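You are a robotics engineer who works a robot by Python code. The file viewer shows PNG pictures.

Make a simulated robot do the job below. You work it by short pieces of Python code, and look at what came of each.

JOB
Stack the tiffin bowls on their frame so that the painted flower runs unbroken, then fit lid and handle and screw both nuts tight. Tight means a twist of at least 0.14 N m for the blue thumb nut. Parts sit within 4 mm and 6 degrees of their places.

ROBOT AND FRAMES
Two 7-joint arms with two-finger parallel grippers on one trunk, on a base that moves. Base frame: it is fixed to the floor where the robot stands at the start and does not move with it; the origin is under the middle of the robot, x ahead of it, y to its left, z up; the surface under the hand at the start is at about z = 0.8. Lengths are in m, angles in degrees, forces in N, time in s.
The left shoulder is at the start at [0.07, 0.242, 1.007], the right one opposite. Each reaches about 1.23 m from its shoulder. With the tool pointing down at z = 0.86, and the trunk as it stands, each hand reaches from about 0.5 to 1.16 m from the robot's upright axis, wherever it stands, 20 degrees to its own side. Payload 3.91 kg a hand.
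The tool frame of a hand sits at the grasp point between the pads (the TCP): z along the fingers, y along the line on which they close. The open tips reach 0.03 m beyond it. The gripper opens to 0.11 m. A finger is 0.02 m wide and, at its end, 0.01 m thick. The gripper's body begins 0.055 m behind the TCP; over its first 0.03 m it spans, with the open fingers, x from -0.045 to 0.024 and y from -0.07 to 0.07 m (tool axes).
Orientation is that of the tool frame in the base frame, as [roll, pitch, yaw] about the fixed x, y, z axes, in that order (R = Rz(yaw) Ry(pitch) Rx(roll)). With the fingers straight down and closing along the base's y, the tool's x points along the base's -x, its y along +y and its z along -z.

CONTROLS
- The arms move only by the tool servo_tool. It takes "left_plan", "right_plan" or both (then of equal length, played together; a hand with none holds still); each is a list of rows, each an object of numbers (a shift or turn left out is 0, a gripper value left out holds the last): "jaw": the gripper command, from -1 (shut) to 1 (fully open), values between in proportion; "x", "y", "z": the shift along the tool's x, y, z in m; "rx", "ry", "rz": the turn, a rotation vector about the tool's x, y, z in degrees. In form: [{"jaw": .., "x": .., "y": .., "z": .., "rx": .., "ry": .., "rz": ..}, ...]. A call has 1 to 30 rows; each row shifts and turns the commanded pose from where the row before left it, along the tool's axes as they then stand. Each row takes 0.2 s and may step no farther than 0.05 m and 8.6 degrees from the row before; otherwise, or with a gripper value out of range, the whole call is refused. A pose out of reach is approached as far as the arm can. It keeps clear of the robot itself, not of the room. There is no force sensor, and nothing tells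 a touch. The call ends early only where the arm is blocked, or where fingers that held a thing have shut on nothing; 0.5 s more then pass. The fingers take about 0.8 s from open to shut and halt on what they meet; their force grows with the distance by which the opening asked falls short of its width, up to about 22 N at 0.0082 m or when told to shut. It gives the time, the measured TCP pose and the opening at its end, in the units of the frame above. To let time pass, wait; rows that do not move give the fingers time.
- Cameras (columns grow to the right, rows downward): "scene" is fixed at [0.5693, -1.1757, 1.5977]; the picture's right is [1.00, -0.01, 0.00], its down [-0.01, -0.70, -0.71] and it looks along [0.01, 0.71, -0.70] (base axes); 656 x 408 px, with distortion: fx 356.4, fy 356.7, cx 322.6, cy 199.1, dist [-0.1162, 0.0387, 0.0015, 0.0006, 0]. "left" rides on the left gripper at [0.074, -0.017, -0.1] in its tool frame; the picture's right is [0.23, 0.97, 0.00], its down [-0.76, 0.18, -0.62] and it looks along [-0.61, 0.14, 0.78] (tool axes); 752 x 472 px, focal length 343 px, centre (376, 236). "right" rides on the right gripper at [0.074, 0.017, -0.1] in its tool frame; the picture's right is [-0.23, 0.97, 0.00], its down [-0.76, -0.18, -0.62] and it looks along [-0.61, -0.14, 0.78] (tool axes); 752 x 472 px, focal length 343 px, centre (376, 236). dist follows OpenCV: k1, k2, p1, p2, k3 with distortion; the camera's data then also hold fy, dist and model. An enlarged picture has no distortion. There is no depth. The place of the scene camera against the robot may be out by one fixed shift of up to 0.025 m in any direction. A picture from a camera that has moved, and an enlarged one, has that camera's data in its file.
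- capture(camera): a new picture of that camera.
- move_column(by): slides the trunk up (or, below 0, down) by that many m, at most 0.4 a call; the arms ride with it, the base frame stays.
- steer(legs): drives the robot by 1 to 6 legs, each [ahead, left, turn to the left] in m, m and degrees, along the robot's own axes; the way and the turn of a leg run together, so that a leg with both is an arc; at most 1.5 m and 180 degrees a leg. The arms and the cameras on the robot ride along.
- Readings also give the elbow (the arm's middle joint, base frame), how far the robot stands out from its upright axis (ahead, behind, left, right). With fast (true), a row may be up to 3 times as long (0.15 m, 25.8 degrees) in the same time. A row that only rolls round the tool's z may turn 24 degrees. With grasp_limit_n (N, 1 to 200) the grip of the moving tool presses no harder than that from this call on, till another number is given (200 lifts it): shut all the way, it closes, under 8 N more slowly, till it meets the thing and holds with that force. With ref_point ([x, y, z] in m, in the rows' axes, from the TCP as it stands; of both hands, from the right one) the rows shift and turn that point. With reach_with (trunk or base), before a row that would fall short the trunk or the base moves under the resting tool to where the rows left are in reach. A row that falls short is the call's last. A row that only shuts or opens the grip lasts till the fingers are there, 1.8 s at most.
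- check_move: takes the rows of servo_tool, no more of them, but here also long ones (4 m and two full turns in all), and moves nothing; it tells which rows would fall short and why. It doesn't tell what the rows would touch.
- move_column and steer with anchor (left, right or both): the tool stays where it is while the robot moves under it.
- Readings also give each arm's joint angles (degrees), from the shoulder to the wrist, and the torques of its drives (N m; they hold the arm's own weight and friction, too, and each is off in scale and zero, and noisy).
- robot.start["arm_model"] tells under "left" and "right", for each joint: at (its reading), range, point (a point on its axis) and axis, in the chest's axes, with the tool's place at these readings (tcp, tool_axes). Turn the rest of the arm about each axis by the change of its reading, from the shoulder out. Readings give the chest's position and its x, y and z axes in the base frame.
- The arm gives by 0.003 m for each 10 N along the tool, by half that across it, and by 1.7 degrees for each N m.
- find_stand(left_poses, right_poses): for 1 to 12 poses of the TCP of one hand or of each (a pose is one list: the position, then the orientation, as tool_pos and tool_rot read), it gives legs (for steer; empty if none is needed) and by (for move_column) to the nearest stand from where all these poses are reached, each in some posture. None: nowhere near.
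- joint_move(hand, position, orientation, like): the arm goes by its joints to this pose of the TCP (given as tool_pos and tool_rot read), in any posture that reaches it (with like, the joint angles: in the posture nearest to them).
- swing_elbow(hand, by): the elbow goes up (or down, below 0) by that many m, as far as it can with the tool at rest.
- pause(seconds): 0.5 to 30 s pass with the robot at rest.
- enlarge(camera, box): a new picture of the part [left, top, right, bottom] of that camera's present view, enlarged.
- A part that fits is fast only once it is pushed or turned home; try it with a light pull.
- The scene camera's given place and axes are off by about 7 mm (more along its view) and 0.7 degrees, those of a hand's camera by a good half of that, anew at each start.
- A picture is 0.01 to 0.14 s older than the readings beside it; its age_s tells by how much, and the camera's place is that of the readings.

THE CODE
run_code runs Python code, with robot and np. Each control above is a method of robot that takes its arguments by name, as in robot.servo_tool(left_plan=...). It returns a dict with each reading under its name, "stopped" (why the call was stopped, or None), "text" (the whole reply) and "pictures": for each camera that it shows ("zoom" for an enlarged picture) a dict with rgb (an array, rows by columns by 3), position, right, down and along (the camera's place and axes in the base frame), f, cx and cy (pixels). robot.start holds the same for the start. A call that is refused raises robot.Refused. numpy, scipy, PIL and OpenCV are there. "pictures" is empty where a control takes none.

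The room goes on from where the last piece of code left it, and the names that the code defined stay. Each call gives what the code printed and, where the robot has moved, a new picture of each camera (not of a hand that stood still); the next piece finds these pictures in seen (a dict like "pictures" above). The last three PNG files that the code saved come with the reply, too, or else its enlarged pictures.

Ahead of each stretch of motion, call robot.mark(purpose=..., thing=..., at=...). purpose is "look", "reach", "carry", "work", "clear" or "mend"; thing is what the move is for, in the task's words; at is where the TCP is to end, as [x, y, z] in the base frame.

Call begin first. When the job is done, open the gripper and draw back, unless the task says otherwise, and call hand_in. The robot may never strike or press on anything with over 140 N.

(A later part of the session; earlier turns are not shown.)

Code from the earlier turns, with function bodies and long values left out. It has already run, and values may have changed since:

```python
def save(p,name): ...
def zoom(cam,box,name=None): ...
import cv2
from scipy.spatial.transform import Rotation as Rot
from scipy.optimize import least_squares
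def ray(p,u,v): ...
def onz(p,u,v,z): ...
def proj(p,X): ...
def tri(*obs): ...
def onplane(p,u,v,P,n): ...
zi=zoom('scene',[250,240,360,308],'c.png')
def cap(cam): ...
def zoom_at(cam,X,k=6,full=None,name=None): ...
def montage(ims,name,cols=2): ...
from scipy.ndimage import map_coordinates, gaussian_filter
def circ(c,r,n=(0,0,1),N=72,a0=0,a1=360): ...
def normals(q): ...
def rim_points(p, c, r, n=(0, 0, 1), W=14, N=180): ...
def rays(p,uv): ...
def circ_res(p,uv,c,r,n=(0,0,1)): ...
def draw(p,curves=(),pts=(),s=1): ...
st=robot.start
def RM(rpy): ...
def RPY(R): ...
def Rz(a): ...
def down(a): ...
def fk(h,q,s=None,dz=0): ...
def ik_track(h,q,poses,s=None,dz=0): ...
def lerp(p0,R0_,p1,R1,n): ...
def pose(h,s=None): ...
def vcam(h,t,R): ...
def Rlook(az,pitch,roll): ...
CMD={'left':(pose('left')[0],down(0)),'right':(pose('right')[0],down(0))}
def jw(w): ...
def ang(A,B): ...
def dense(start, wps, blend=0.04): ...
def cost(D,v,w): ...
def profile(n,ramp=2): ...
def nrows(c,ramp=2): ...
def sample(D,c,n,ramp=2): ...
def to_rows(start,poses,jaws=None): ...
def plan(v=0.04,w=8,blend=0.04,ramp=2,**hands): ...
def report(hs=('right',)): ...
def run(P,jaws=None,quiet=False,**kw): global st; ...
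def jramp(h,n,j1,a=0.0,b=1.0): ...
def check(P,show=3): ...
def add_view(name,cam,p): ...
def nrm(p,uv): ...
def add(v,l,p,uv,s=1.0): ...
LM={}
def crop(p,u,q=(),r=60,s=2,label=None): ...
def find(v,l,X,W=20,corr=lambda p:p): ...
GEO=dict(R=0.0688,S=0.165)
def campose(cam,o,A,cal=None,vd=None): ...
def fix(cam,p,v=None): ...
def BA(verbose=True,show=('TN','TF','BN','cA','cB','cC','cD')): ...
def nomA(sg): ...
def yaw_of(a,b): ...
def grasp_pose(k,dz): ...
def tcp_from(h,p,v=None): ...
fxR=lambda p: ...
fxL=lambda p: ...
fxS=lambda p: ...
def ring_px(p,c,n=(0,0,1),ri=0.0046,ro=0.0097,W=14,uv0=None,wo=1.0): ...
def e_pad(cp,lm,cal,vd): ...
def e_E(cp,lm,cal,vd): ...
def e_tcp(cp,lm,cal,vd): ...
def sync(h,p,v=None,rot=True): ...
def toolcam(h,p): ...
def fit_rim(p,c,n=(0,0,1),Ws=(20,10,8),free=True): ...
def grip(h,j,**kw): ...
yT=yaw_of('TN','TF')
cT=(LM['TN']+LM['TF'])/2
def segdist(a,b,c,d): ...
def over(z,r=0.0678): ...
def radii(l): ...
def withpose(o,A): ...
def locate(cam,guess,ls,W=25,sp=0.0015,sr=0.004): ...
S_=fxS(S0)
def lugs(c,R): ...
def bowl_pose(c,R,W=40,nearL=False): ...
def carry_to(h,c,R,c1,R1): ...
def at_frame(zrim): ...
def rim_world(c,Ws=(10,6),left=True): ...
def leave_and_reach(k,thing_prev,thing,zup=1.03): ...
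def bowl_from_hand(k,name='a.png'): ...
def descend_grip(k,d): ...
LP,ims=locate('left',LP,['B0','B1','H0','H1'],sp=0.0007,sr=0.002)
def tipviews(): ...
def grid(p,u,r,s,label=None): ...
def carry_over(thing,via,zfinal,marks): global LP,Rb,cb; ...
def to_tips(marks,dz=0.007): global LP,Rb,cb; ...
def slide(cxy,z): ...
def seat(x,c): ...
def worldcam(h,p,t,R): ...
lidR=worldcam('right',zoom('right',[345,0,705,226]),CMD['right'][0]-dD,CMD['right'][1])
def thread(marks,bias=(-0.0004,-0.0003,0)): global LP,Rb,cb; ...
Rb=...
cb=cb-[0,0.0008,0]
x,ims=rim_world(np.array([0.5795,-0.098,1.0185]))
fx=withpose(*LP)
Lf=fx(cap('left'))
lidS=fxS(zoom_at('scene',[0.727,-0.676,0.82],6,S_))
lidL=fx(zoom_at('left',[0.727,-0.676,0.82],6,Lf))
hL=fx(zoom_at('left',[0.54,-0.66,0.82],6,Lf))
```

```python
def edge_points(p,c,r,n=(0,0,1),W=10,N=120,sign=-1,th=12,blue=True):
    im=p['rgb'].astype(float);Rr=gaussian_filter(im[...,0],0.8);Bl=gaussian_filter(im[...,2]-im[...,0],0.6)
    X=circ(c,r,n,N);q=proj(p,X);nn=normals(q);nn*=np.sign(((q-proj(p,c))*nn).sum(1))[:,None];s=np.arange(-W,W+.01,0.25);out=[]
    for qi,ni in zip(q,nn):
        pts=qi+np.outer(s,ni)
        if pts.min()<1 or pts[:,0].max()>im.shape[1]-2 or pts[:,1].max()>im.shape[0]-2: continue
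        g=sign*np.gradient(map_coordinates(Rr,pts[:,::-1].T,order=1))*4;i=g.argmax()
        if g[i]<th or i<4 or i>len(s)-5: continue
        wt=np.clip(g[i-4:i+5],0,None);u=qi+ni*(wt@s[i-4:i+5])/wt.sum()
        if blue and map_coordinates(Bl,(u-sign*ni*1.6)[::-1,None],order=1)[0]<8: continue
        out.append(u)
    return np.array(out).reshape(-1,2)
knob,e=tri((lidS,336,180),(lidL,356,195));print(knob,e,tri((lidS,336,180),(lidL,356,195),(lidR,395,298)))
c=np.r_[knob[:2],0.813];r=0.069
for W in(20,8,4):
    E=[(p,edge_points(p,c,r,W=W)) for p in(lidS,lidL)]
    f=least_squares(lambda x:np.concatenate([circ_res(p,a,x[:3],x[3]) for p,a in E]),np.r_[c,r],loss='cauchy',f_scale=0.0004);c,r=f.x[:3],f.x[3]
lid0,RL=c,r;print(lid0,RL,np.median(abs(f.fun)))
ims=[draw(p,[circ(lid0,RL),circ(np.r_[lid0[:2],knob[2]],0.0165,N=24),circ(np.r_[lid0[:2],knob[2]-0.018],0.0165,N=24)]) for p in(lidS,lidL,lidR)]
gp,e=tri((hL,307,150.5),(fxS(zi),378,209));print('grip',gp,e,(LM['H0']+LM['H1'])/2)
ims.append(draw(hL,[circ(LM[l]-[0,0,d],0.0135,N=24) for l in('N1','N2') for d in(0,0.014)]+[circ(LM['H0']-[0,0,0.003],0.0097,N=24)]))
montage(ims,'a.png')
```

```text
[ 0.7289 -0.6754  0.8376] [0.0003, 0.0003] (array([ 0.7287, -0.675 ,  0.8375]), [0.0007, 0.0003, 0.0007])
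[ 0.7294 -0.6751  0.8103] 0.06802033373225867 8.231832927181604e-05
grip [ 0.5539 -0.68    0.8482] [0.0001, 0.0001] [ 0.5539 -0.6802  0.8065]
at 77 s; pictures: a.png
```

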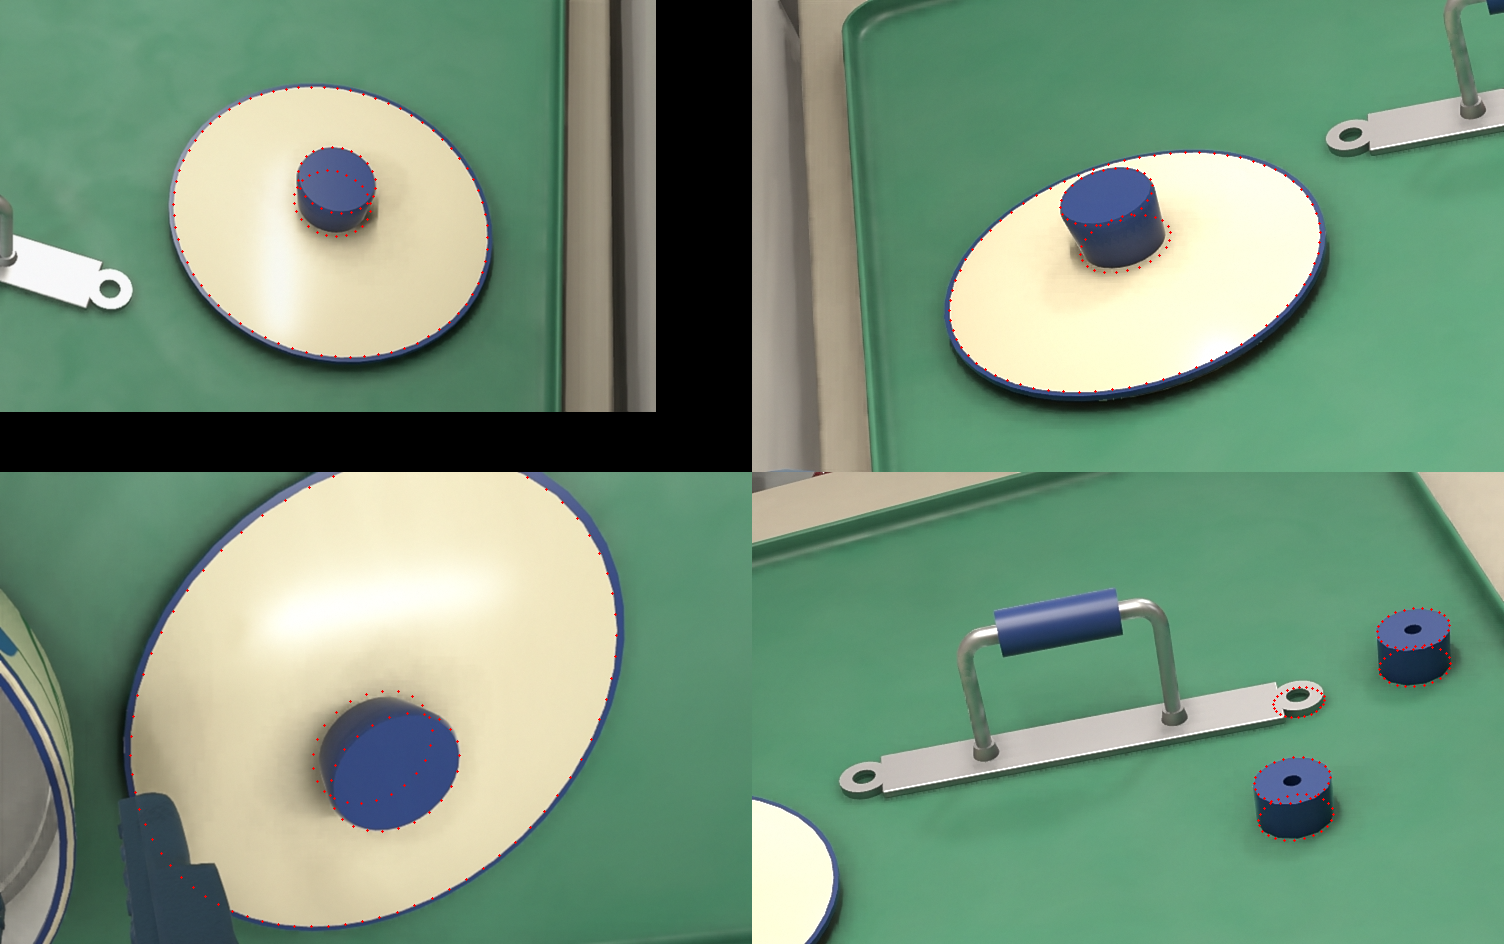

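```python
p,R=CMD['right'];YL=45
gL=(np.r_[lid0[:2]-[0.0002,0],0.8525],down(YL))
Pn=plan(v=0.04,w=7.5,blend=0.03,right=[(np.r_[p[:2],1.10],R),(np.array([0.50,-0.25,1.10]),down(66)),(gL[0]+[0,0,0.045],gL[1])]);n=len(Pn['right'])
txt=robot.check_move(right_plan=to_rows(CMD['right'],Pn['right']))['text'];print(n,txt)
assert txt.startswith('every')
robot.mark(purpose='clear',thing='tiffin bowl with the red bloom',at=p.tolist())
grip('right',jw(0.026),quiet=True)
xB,_=rim_world(np.array([0.5795,-0.098,1.0187]))
robot.mark(purpose='reach',thing='lid',at=gL[0].tolist())
run(Pn,{'right':jramp('right',n,jw(0.056),0.4,0.8)})
def knob_from_hand():
    t,R=CMD['right'];full=worldcam('right',cap('right'),t,R);z=worldcam('right',zoom_at('right',knob,3,full),t,R)
    c=np.r_[lid0[:2],knob[2]]
    u,q=ring_px(z,c,ri=0.0161,ro=0.0162,W=30);d=onz(z,*u,knob[2])-c;print('knob diff mm',(d*1e3).round(1))
    montage([draw(z,[],q),draw(full,[circ(lid0+d,RL)])],'a.png');return d
dK=knob_from_hand()
```

```text
22 every row is in reach
rim [ 0.5793 -0.098   1.0186] tilt [-0.04 -0.01] [94, 159]
right pos [ 0.7301 -0.6729  0.8977] err mm [0.9 2.2 0.2] rot err [0.07 0.21 0.1 ] w 0.0541 
   q [-45.5, 108.2, 43.2, 90.8, 102.4, -85.9, -31.9] tau [43.15, 27.58, 22.69, -2.5, -0.28, 0.31, -0.25] elbow [0.2285, -0.7479, 1.124]
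t 83.6 stopped None chest [0.0098, -0.0032, 1.0055]
knob diff mm [ 0.3 -0.9  0. ]
at 84 s; pictures: scene, right, a.png
```

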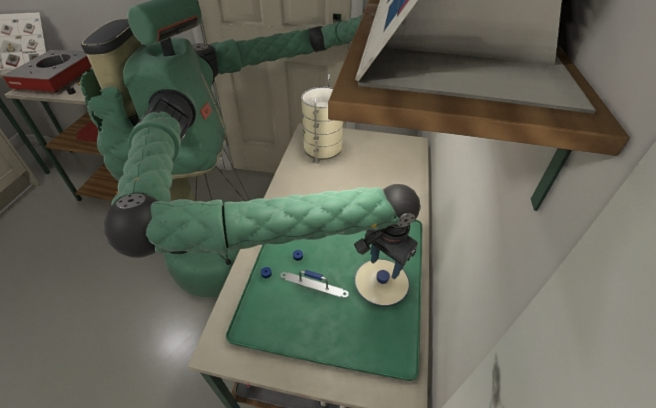

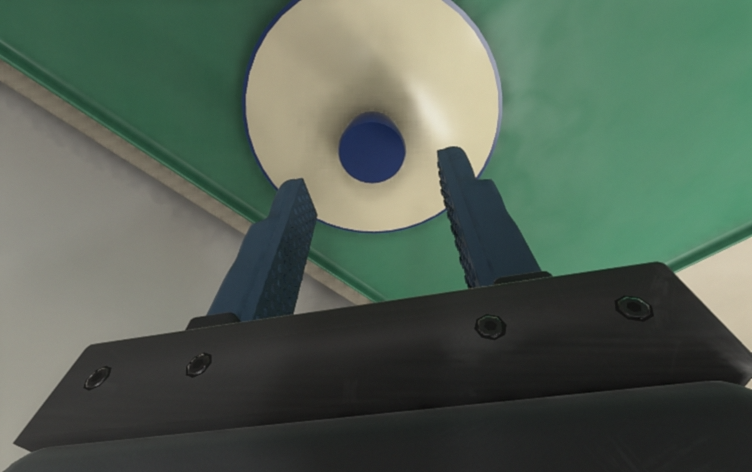

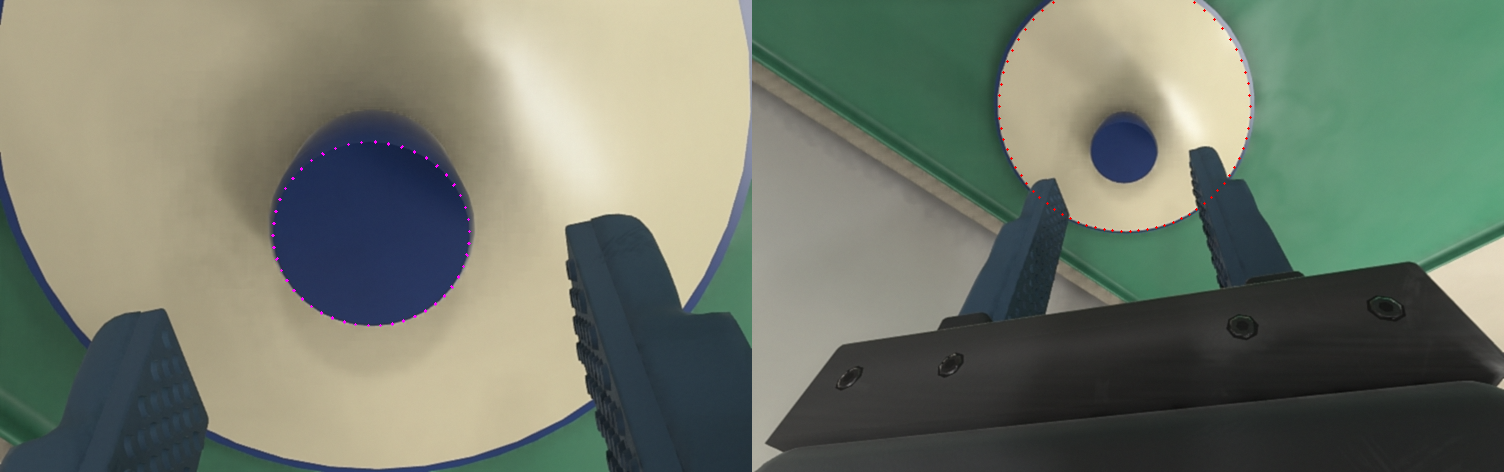

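```python
CMD['right']=(CMD['right'][0]-dK*0.7,CMD['right'][1])
run(plan(v=0.02,right=[gL]),quiet=True)
dK=knob_from_hand()
assert np.linalg.norm(dK)<0.004
grip('right',-1)
assert 0.027<st['right_width']<0.036
p0,R0_=CMD['right']
Pn=plan(v=0.04,w=7,blend=0.06,right=[(np.r_[p0[:2],0.93],R0_),(np.array([0.585,-0.30,1.125]),down(YL)),(np.r_[xB[:2],1.125],down(YL))])
txt=robot.check_move(right_plan=to_rows(CMD['right'],Pn['right']))['text'];print(len(Pn['right']),txt)
assert txt.startswith('every')
robot.mark(purpose='carry',thing='lid',at=[xB[0],xB[1],1.063])
run(Pn)
def lid_world(c,Ws=(12,6,4)):
    global LP
    LP,_=locate('left',LP,['H0','H1','N1','N2'],sp=0.0005,sr=0.002)
    fx=withpose(*LP);ps=[fxS(zoom_at('scene',c,6,S_)),fx(zoom_at('left',c,2.0,fx(cap('left'))))];x=np.r_[c,0,0]
    for W in Ws:
        rp=[(p,edge_points(p,x[:3],RL,[x[3],x[4],1],W=W*(0.7 if i==0 else 1.5))) for i,p in enumerate(ps)]
        x=least_squares(lambda x:np.concatenate([circ_res(p,a,x[:3],RL,[x[3],x[4],1]) for p,a in rp]),x,loss='cauchy',f_scale=0.0004,x_scale=0.001).x
    print('lid',x[:3],'tilt',np.degrees(x[3:]).round(2),[len(a) for p,a in rp])
    montage([draw(p,[circ(x[:3],RL,[x[3],x[4],1])]) for p,a in rp],'a.png');return x
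xl=lid_world(CMD['right'][0]-[0,0,0.0422])
```

```text
knob diff mm [-0.6 -1.9  0. ]
right pos [ 0.7297 -0.6731  0.8542] err mm [0.5 2.  1.7] rot err [ 0.14 -0.14  0.  ] w 0.0323 
   q [-47.8, 107.8, 41.5, 91.5, 101.6, -81.5, -31.8] tau [41.49, 26.76, 22.5, -2.75, -0.26, 0.21, -0.36] elbow [0.229, -0.7461, 1.1151]
t 86.0 stopped None chest [0.0098, -0.0031, 1.0055]
20 every row is in reach
right pos [ 0.5791 -0.0976  1.1255] err mm [-0.2  0.4  0.5] rot err [0.14 0.   0.  ] w 0.0323 
   q [-37.7, 141.8, 66.2, 117.3, 129.9, -83.5, 23.1] tau [46.19, 8.31, 17.26, -10.21, -0.36, 0.31, -0.32] elbow [0.354, -0.5514, 1.3511]
t 91.2 stopped None chest [0.0097, -0.0003, 1.0061]
left cam shift [ 0.  -0.1 -0. ] [ 0.01 -0.    0.01] res [0.1 0.5 0.6 0. ]
lid [ 0.5792 -0.0983  1.0826] tilt [ 0.16 -0.03] [57, 74]
at 91 s; pictures: scene, right, a.png
```

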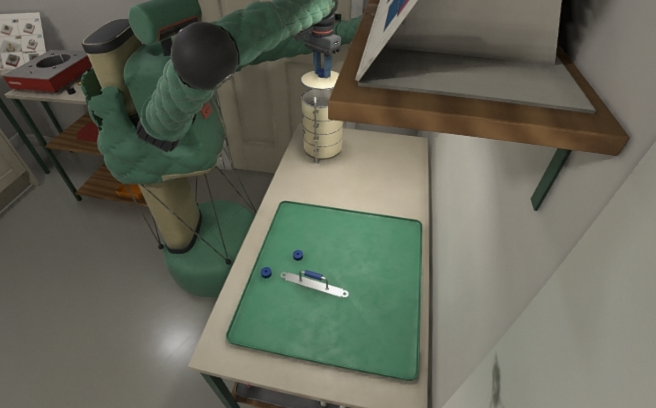

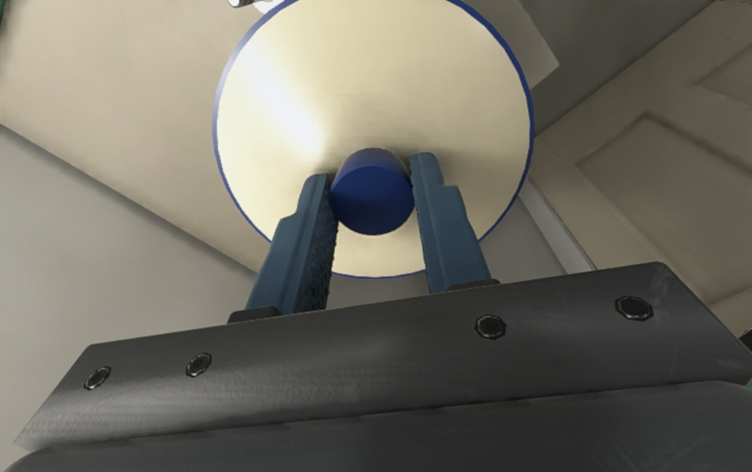

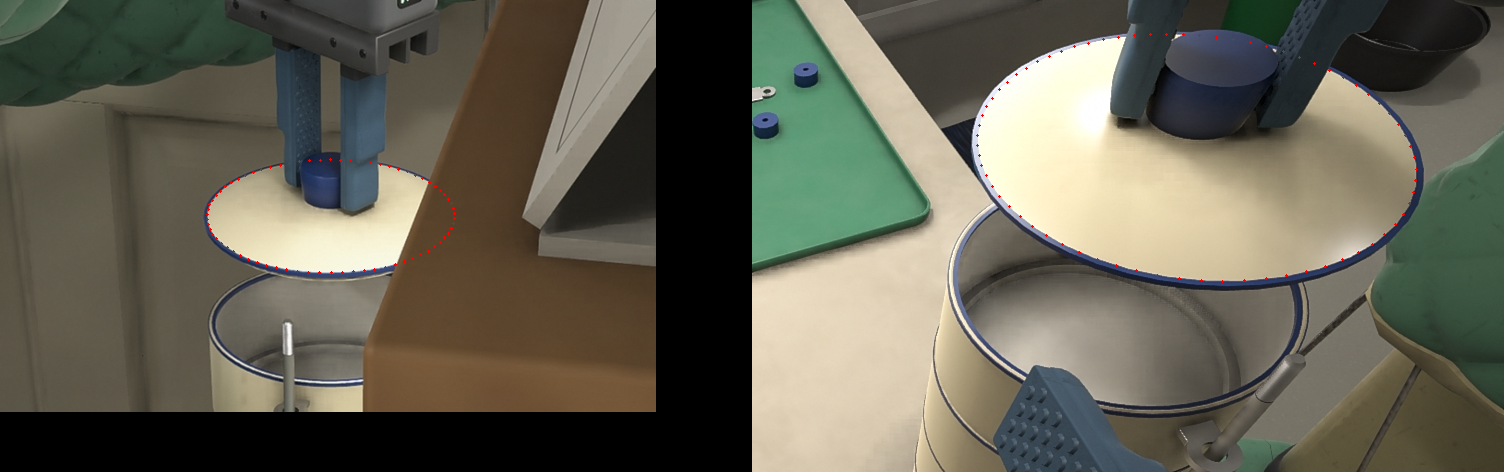

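```python
p,R=CMD['right'];run(plan(v=0.016,ramp=3,right=[(p+np.r_[xB[:2],1.029]-xl[:3],R)]),quiet=True)
xl=lid_world(np.r_[xB[:2],1.029])
assert np.linalg.norm(xl[:2]-xB[:2])<0.003
print(st['right_joint torques'])
p,R=CMD['right'];d=np.r_[(xB[:2]-xl[:2])*0.6,0]
robot.mark(purpose='work',thing='lid',at=(p+d+[0,0,1.0185-xl[2]]).tolist())
run({'right':[(p+d+[0,0,(1.0185-xl[2])*f],R) for f in(0.2,0.5,0.8,1.0)]})
xl=lid_world(np.r_[xB[:2],1.021])
```

```text
left cam shift [ 0. -0. -0.] [-0.01  0.   -0.01] res [0.1 0.3 0.5 0.1]
lid [ 0.5821 -0.099   1.0287] tilt [0.14 0.08] [46, 103]
[47.69, 9.16, 17.71, -10.11, -0.35, 0.36, -0.29]
right pos [ 0.5792 -0.0968  1.0628] err mm [1.3 0.3 1.6] rot err [ 0.07 -0.07  0.  ] w 0.0323 
   q [-40.4, 141.8, 63.6, 121.2, 125.8, -78.4, 25.2] tau [45.18, 8.08, 17.25, -8.68, -0.19, 0.32, -0.38] elbow [0.3715, -0.5511, 1.3348]
t 94.0 stopped None chest [0.0096, -0.0003, 1.0062]
left cam shift [ 0. -0. -0.] [ 0. -0.  0.] res [0.1 0.3 0.6 0.1]
lid [ 0.579  -0.0973  1.0204] tilt [0.11 0.04] [48, 95]
at 94 s; pictures: scene, right, a.png
```

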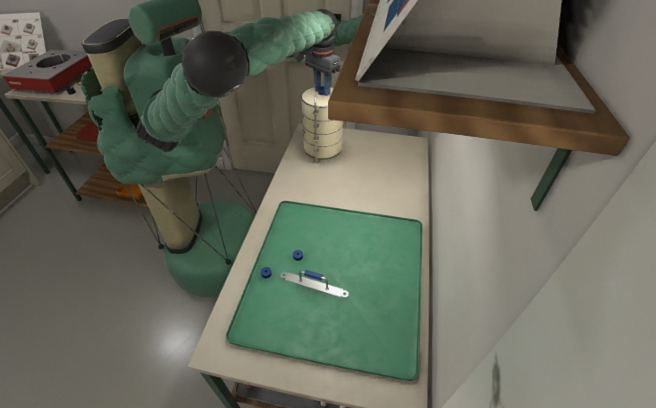

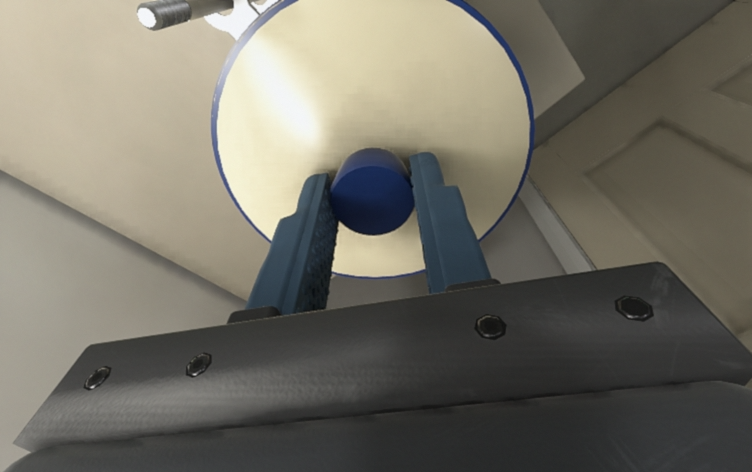

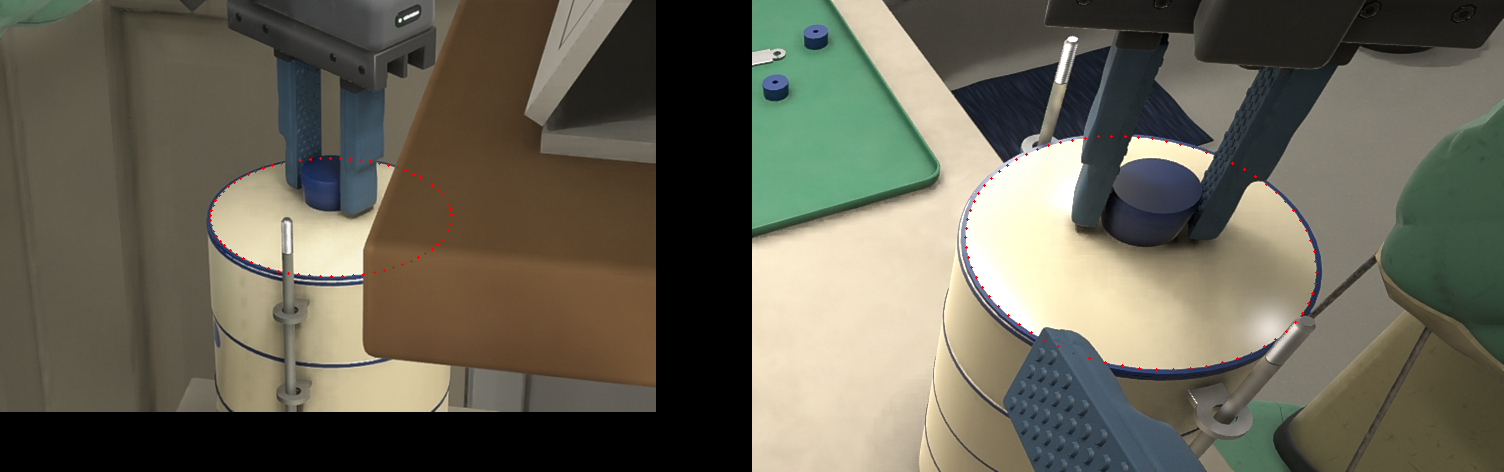

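```python
fx=withpose(*LP);Lf=fx(cap('left'))
montage([zoom_at('left',np.r_[xB[:2],1.018]+Rz(a)@[0.07,0,0],6,Lf) for a in(-45,40)]+[zoom_at('scene',np.r_[xB[:2],1.018]+Rz(-130)@[0.05,0,0],10,S_)],'a.png')
```

```text
at 94 s; pictures: a.png
```

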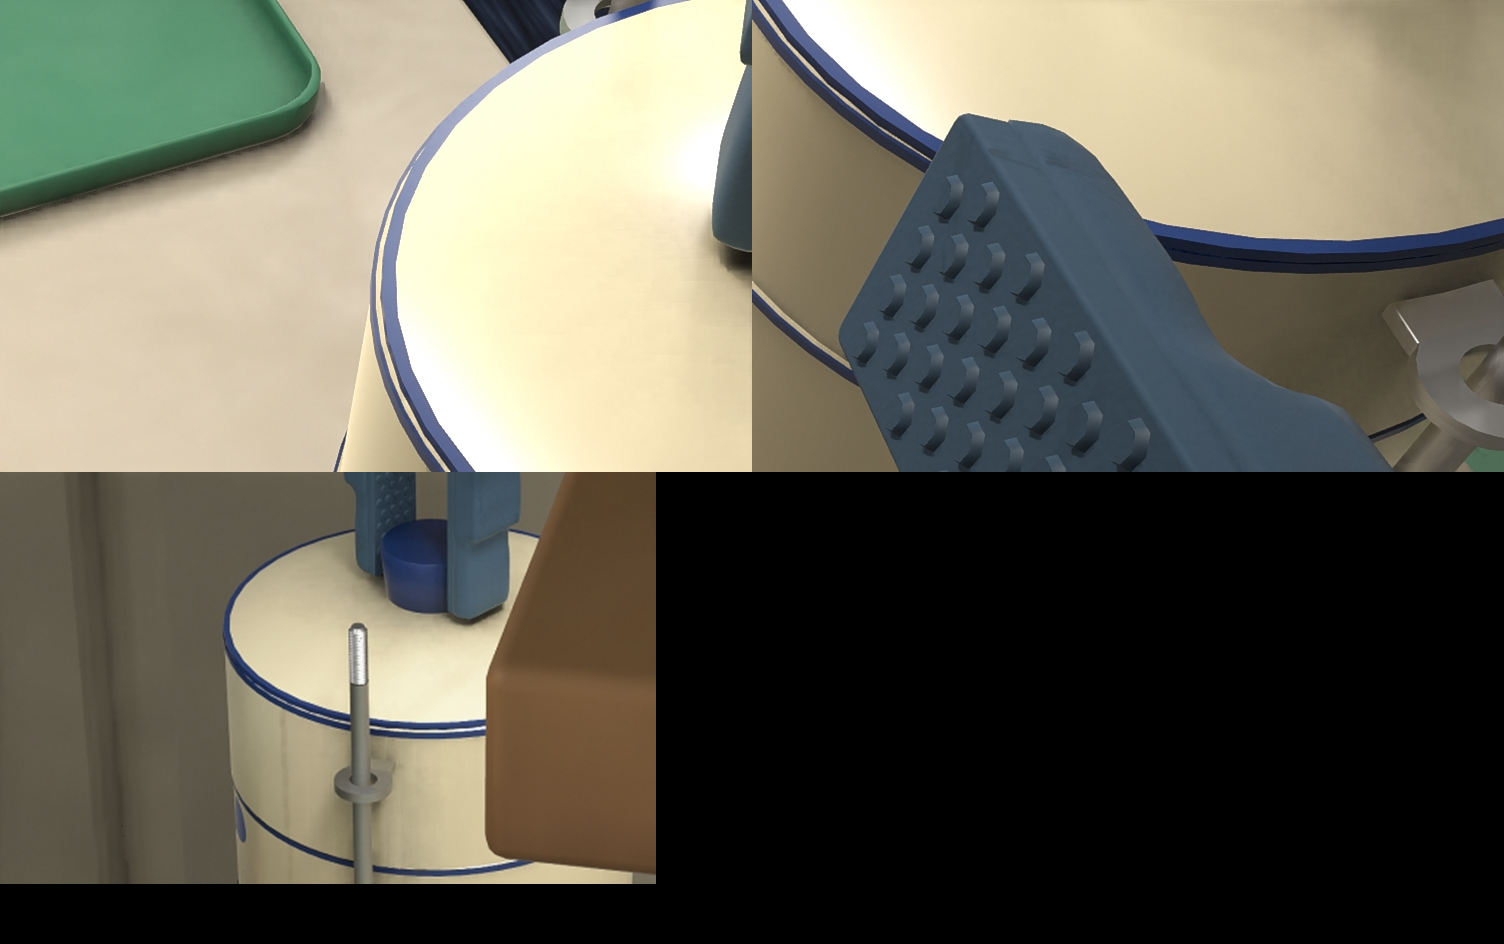

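```python
p,R=CMD['right'];yH=yaw_of('H0','H1');cH=(LM['H0']+LM['H1'])/2
gH=(np.r_[cH[:2],0.860],down(yH))
Pn=plan(v=0.04,w=7.5,blend=0.025,right=[(np.r_[p[:2],1.12],R),(np.array([0.55,-0.25,1.12]),down(28)),(gH[0]+[0,0,0.05],gH[1])]);n=len(Pn['right'])
txt=robot.check_move(right_plan=to_rows(CMD['right'],Pn['right']))['text'];print(n,txt)
assert txt.startswith('every')
robot.mark(purpose='clear',thing='lid',at=p.tolist())
grip('right',jw(0.046),quiet=True)
robot.mark(purpose='reach',thing='handle',at=gH[0].tolist())
run(Pn)
def hand_view():
    t,R=CMD['right'];return (lambda p:worldcam('right',p,t,R))
def handle_from_hand(zo=True):
    wc=hand_view();full=wc(cap('right'));d=None;ims=[]
    if zo:
        z=wc(zoom_at('right',LM['H0'],4,full));u,q=ring_px(z,LM['H0'],W=36);d=onz(z,*u,LM['H0'][2])-LM['H0'];print('H0 diff',(d*1e3).round(1));ims.append(draw(z,[],q))
    ax=Rz(yH)@[1,0,0]
    ims.append(draw(full,[circ(gp+ax*s,0.0075,ax+[0,0,1e-3],N=24) for s in(-.0215,.0215)]+[circ(LM['H0'],0.0046,N=16),circ(LM['H1'],0.0046,N=16)]))
    ims.append(draw(fxS(zoom_at('scene',cH,5,S_)),[[LM['H0'],LM['H1'],LM['N1'],LM['N2']]]))
    montage(ims,'a.png');return d
dH=handle_from_hand()
```

```text
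20 every row is in reach
right pos [ 0.5533 -0.6799  0.9088] err mm [-0.6  0.3 -1.2] rot err [ 0.03 -0.22 -0.18] w 0.0465 
   q [-27.7, 83.4, 43.7, 111.1, 89.8, -106.3, 37.0] tau [23.2, 37.11, 21.63, 1.47, -0.32, 0.35, -0.28] elbow [0.0784, -0.7858, 0.9624]
t 99.9 stopped None chest [0.0086, -0.0036, 1.0057]
H0 diff [-5.6 -1.9  0. ]
at 100 s; pictures: scene, right, a.png
```

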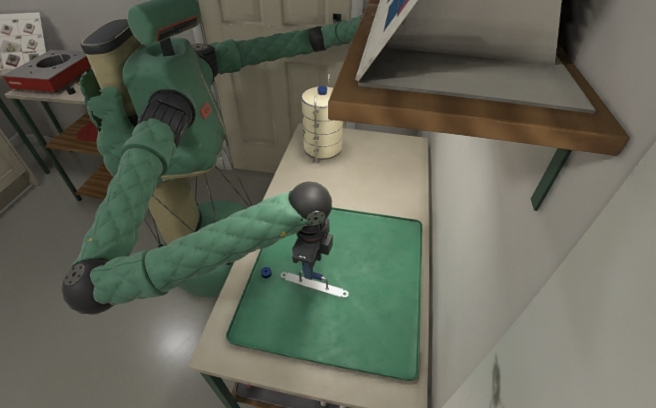

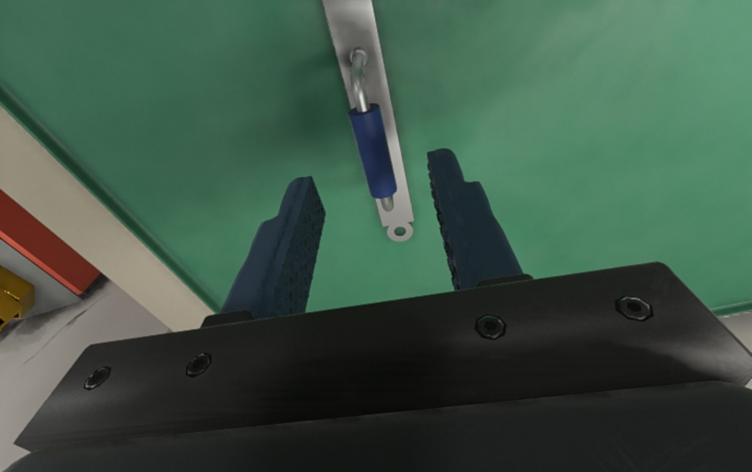

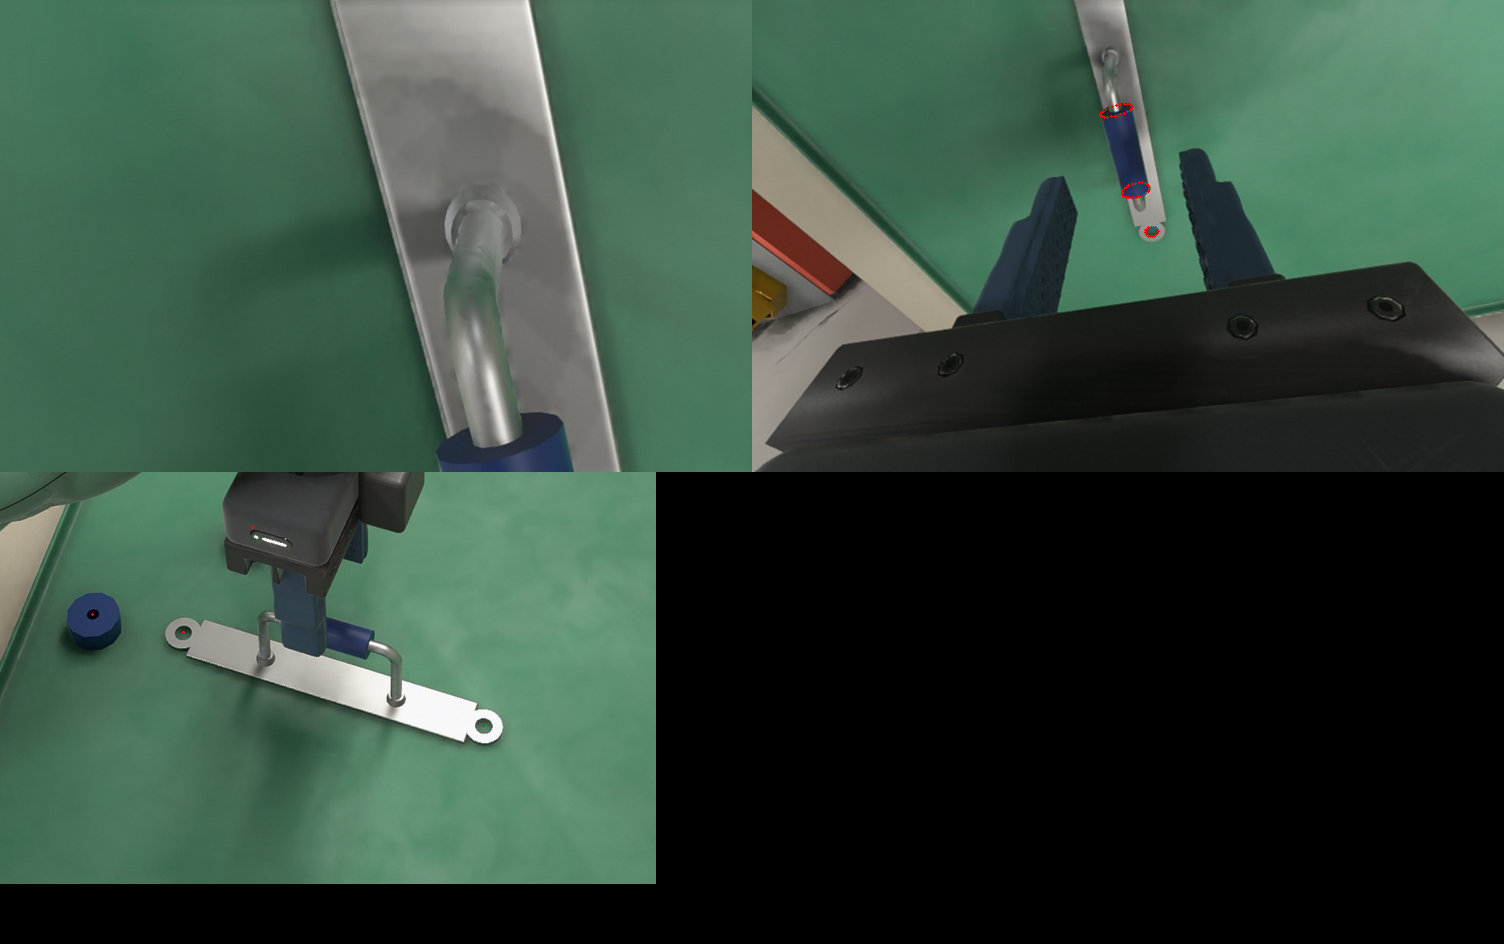

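```python
Pn=plan(v=0.02,right=[gH]);run(Pn,{'right':jramp('right',len(Pn['right']),jw(0.032),0,0.5)},quiet=True)
def h1_diff():
    wc=hand_view();full=wc(cap('right'));z=wc(zoom_at('right',LM['H1'],4,full));u,q=ring_px(z,LM['H1'],W=16);d=onz(z,*u,LM['H1'][2])-LM['H1'];print('H1 diff',(d*1e3).round(1));return d,draw(z,[],q)
d,i1=h1_diff()
assert np.linalg.norm(d)<0.006
grip('right',-1)
d,i2=h1_diff();montage([i1,i2,draw(fxS(zoom_at('scene',cH,5,S_)),[[LM['H0'],LM['H1'],LM['N1'],LM['N2']]])],'a.png')
TV=tipviews();TC={k:proj(p,LM[k[1]])[0] for k,p in TV.items()}
montage([grid(TV[k],TC[k],45,4,''.join(k)) for k in TV],'b.png',4)
p0,R0_=CMD['right']
Pn=plan(v=0.04,w=7,blend=0.06,right=[(np.r_[p0[:2],0.94],R0_),(np.array([0.56,-0.36,1.14]),down(45)),(np.r_[cT[:2],1.138],down(yT))])
check(Pn)
```

```text
H1 diff [0.7 1.  0. ]
right pos [ 0.5529 -0.6818  0.8589] err mm [-1.  -1.6 -1.1] rot err [-0.03 -0.09 -0.08] w 0.0141 
   q [-29.0, 81.6, 40.5, 111.7, 87.1, -102.7, 36.4] tau [21.72, 37.06, 20.74, 1.15, -0.28, 0.42, -0.28] elbow [0.0691, -0.781, 0.9436]
t 102.1 stopped None chest [0.0085, -0.0035, 1.0057]
H1 diff [1.5 0.1 0. ]
every row is in reach
right 20
   [ -28.   84.   41.  110.   90. -104.   36.] elbow [ 0.08 -0.78  0.96] wrist [ 0.55 -0.68  1.09]
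   [ -25.   91.   44.  114.   99. -107.   31.] elbow [ 0.11 -0.78  1.03] wrist [ 0.56 -0.61  1.18]
   [ -25.  101.   46.  118.  109. -103.   21.] elbow [ 0.15 -0.77  1.11] wrist [ 0.56 -0.51  1.24]
   [-26. 112.  51. 119. 119. -99.  10.] elbow [ 0.19 -0.73  1.2 ] wrist [ 0.56 -0.41  1.3 ]
   [-30. 123.  57. 119. 126. -94.   2.] elbow [ 0.25 -0.68  1.28] wrist [ 0.56 -0.29  1.33]
   [-34. 135.  62. 118. 129. -87.  -3.] elbow [ 0.31 -0.6   1.33] wrist [ 0.57 -0.18  1.33]
   [-38. 142.  66. 116. 131. -84.  -7.] elbow [ 0.36 -0.54  1.35] wrist [ 0.58 -0.1   1.33]
at 102 s; pictures: scene, right, a.png, b.png
```

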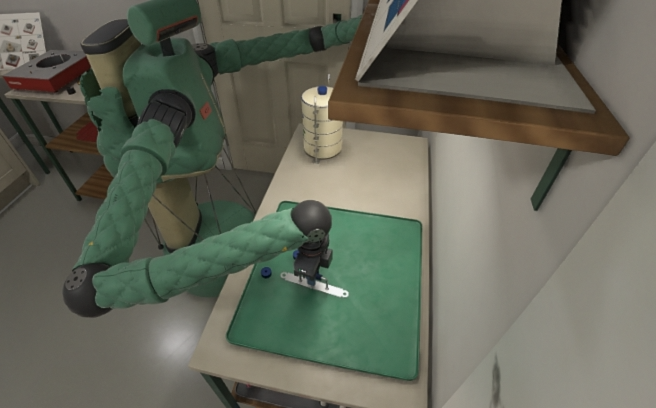

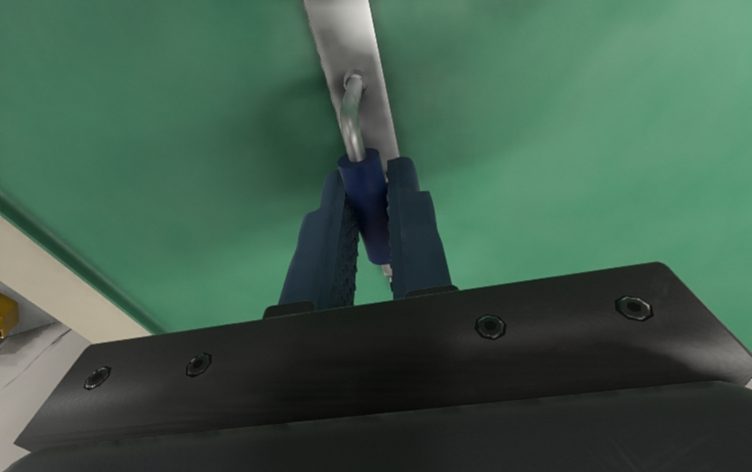

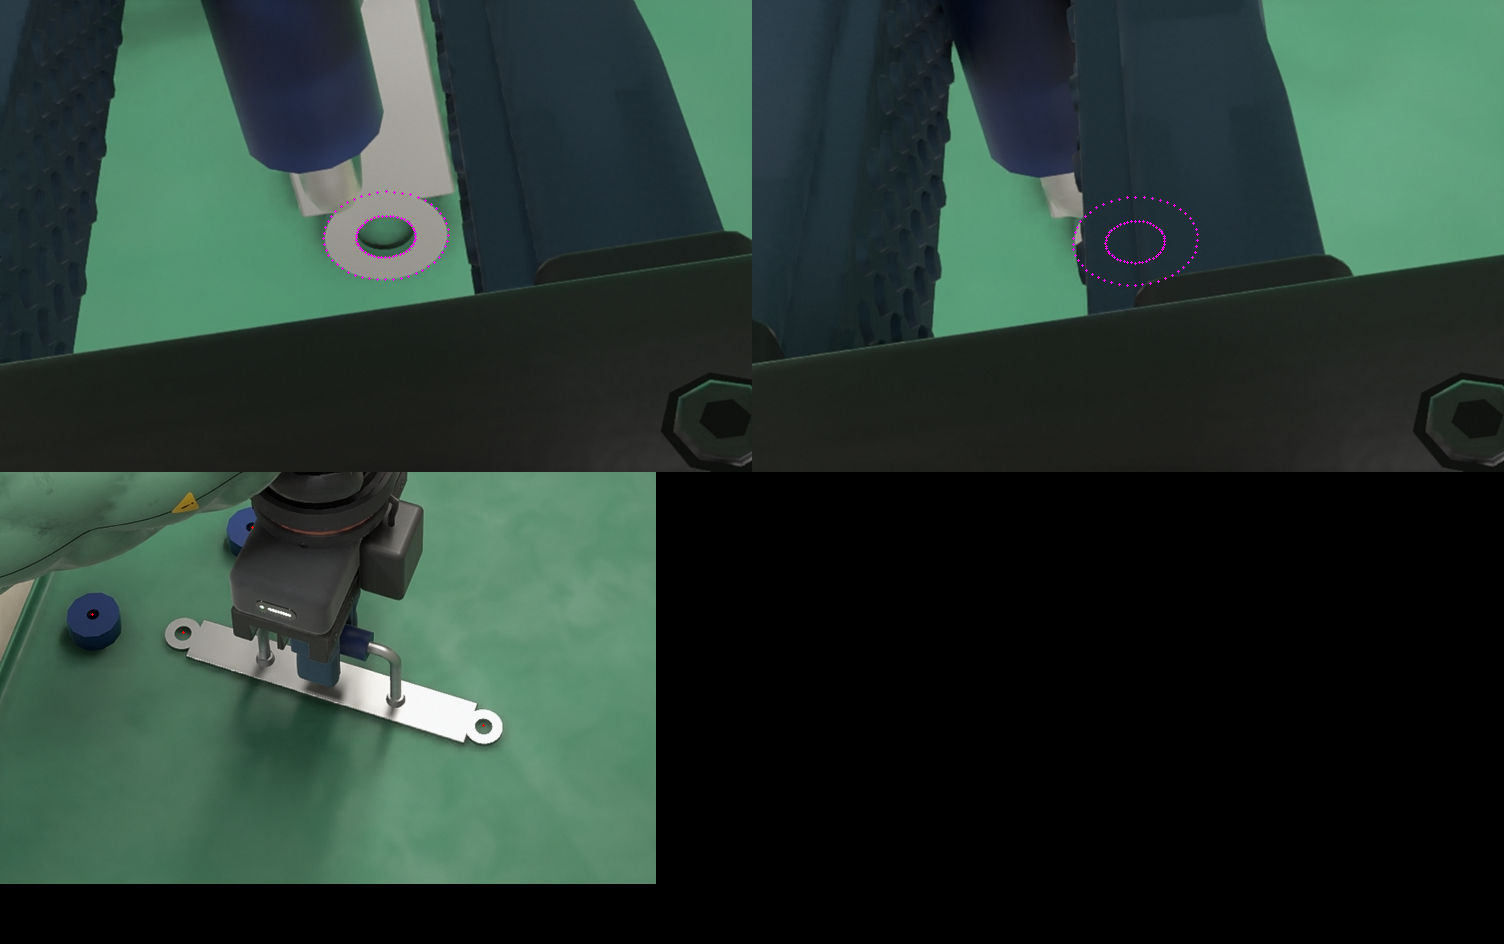

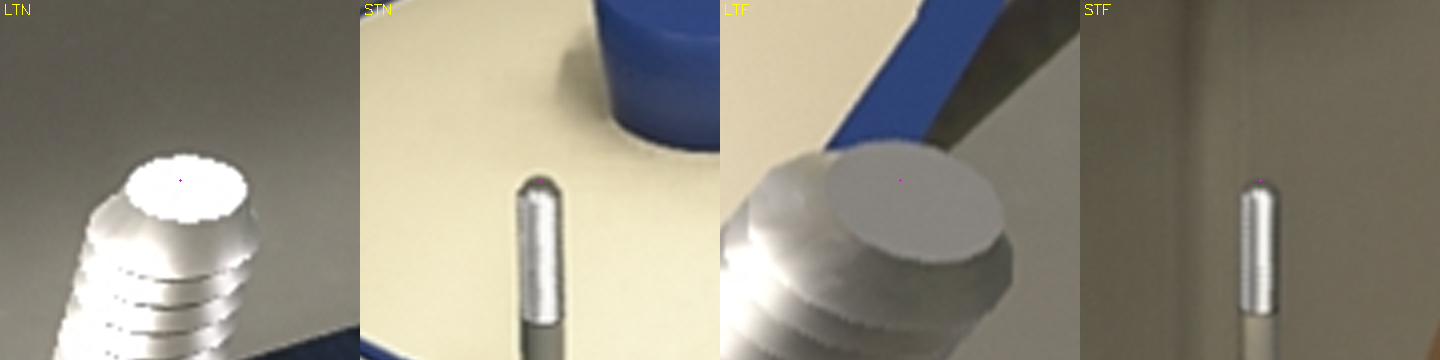

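```python
robot.mark(purpose='carry',thing='handle',at=[cT[0],cT[1],1.104])
run(Pn)
def handle_pose(guess,W=40,marks=('N1','N2')):
    global LP
    if marks: LP,_=locate('left',LP,list(marks),sp=0.0004,sr=0.0006)
    fx=withpose(*LP);full=fx(cap('left'));out=[];ims=[]
    for X,l in zip(guess,('TN','TF')):
        ob=[]
        for p,w in((fxS(zoom_at('scene',X,6,S_)),W/4),(fx(zoom_at('left',X,5,full)),W)):
            u,q=ring_px(p,X,W=w);ob.append((p,*u));r=max(30,np.abs(q-u).max()*1.6);ims.append(crop(p,u,q[::3],r,180/r))
        X,e=tri(*ob);out.append(X);print(l,((X-LM[l])*1e3).round(1),e)
    montage(ims,'a.png',4);return out
hp=handle_pose([LM[l]+[0,0,0.0235] for l in('TN','TF')],marks=('N1','N2','TF'))
save(cap('left'),'b.png');save(zoom_at('scene',np.r_[cT[:2],1.09],6,S_),'c.png')
```

```text
right pos [ 0.579  -0.0965  1.1385] err mm [0.3 0.6 0.5] rot err [0.15 0.17 0.06] w 0.0141 
   q [-37.8, 141.8, 67.6, 116.3, 130.6, -85.2, -5.9] tau [45.94, 8.12, 16.65, -10.16, -0.3, 0.32, -0.37] elbow [0.3549, -0.5472, 1.3507]
t 107.1 stopped None chest [0.0097, -0.001, 1.0053]
left cam shift [ 1.3  1.5 -1.6] [-0.16 -0.   -0.07] res [1.3 0.8 1.4]
TN [-0.8  0.6 21.8] [0.0005, 0.0005]
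TF [-0.6  2.3 23.1] [0.0009, 0.0009]
at 107 s; pictures: scene, right, a.png, b.png, c.png
```

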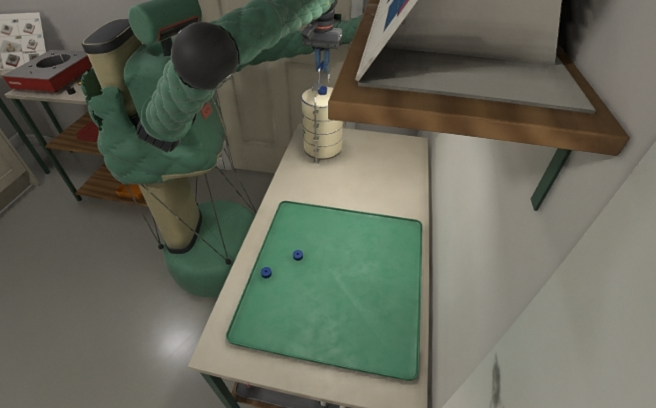

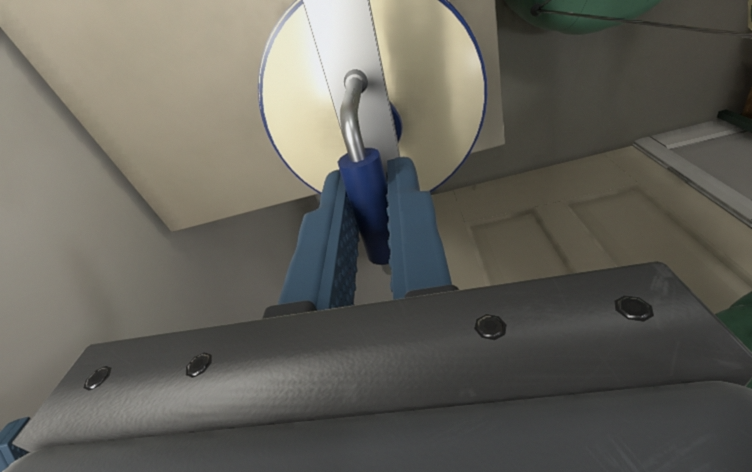

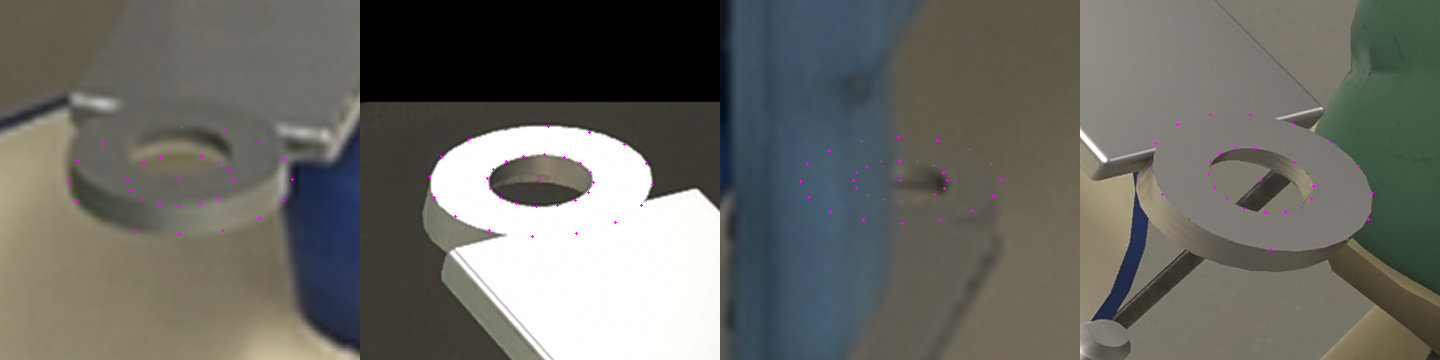

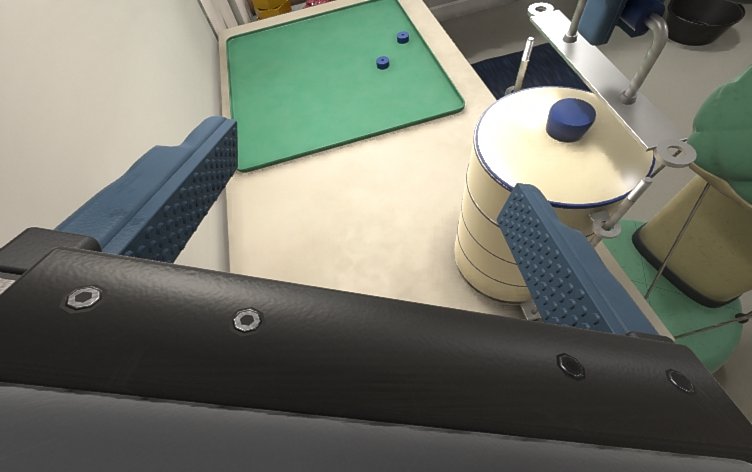

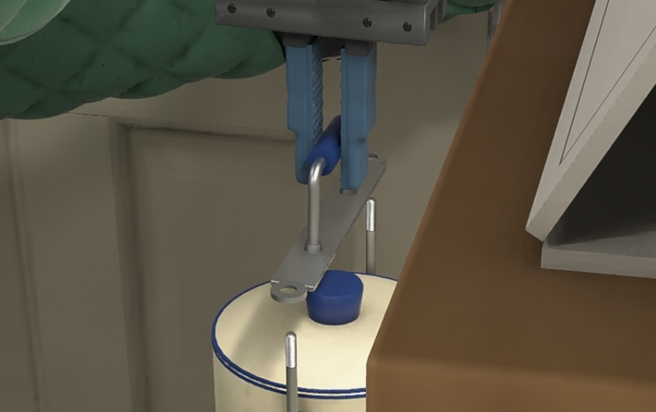

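```python
LP=(LP[0]-np.array([1.3,1.5,-1.6])*1e-3,Rot.from_rotvec(np.radians([0.16,0,0.07])).as_matrix()@LP[1]);LPgood=LP
TV=tipviews();TC={k:proj(p,LM[k[1]])[0] for k,p in TV.items()}
montage([grid(TV[k],TC[k],45,4,''.join(k)) for k in TV],'b.png',4)
_,ims=locate('left',LP,['N1','N2'],sp=0.0003,sr=0.001)
def ring2_px(p,c,W=14,th=0.003):
    # ring of finite thickness: top edges, plus the visible parts of the lower edges
    im=p['rgb'].astype(np.float32);c=np.array(c);c0=proj(p,c)[0];dv=p['position']-c;dv[2]=0;dv/=np.linalg.norm(dv);Q=[];NN=[]
    for r,dz,sel in((0.0046,0,0),(0.0097,0,0),(0.0097,th,1),(0.0046,th,-1)):
        X=circ(c-[0,0,dz],r,N=48);q=proj(p,X);nn=normals(q);m=np.ones(48,bool) if sel==0 else ((X-c)@dv/r*sel>(0.1 if sel>0 else 0.5))
        Q.append(q[m]);NN.append(nn[m])
    q=np.vstack(Q);nn=np.vstack(NN);d0=np.zeros(2);s1=max(0.8,np.abs(q-c0).max()/40)
    for sg,WW,stp in((s1,W,s1),(max(.8,s1/1.5),2*s1,s1/3),(max(.8,s1/1.5),s1/2,s1/12)):
        g=cv2.GaussianBlur(im,(0,0),sg);gy,gx=np.gradient(g,axis=(0,1));a=np.arange(-WW,WW+1e-6,stp)
        D=np.stack(np.meshgrid(a,a),-1).reshape(-1,2)+d0;co=(q[None]+D[:,None]).reshape(-1,2)[:,::-1].T;e=0
        for k in range(3): e=e+(map_coordinates(gx[...,k],co,order=1).reshape(len(D),-1)*nn[:,0]+map_coordinates(gy[...,k],co,order=1).reshape(len(D),-1)*nn[:,1])**2
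        d0=D[(e**0.25).mean(1).argmax()]
    return c0+d0,q+d0
def handle_pose(guess,W=40):
    global LP
    LP,_=locate('left',LP,['N1','N2'],sp=0.0002,sr=0.0004)
    fx=withpose(*LP);full=fx(cap('left'));ob=[];ims=[]
    for i,X in enumerate(guess):
        for p,w,s in((fxS(zoom_at('scene',X,6,S_)),W/5,0.5 if i==0 else 2),(fx(zoom_at('left',X,5,full)),W,1)):
            u,q=ring2_px(p,X,W=w);ob.append((i,p,u,s));r=max(30,np.abs(q-u).max()*1.6);ims.append(crop(p,u,q[::3],r,180/r))
    F=lambda x:np.concatenate([(proj(p,x[3*i:3*i+3])[0]-u)/s for i,p,u,s in ob]+[[(np.linalg.norm(x[3:]-x[:3])-GEO['S'])/0.0001,(x[2]-x[5])/0.001]])
    f=least_squares(F,np.r_[guess[0],guess[1]],x_scale=0.001,loss='soft_l1');out=[f.x[:3],f.x[3:]]
    print([((X-LM[l])*1e3).round(1) for X,l in zip(out,('TN','TF'))],f.fun.round(1))
    montage(ims,'a.png',4);return out
hp=handle_pose([LM[l]+[0,0,0.0235] for l in('TN','TF')])
```

```text
left cam shift [0. 0. 0.] [-0. -0.  0.] res [0.4 0.3]
left cam shift [ 0. -0.  0.] [-0. -0.  0.] res [0.4 0.3]
[array([-0.5,  0.8, 24.1]), array([-0.7,  0.8, 24.2])] [-0.   0.  -0.  -0.   0.4  0.2  0.   0.  -0.  -0.1]
at 107 s; pictures: b.png, a.png
```

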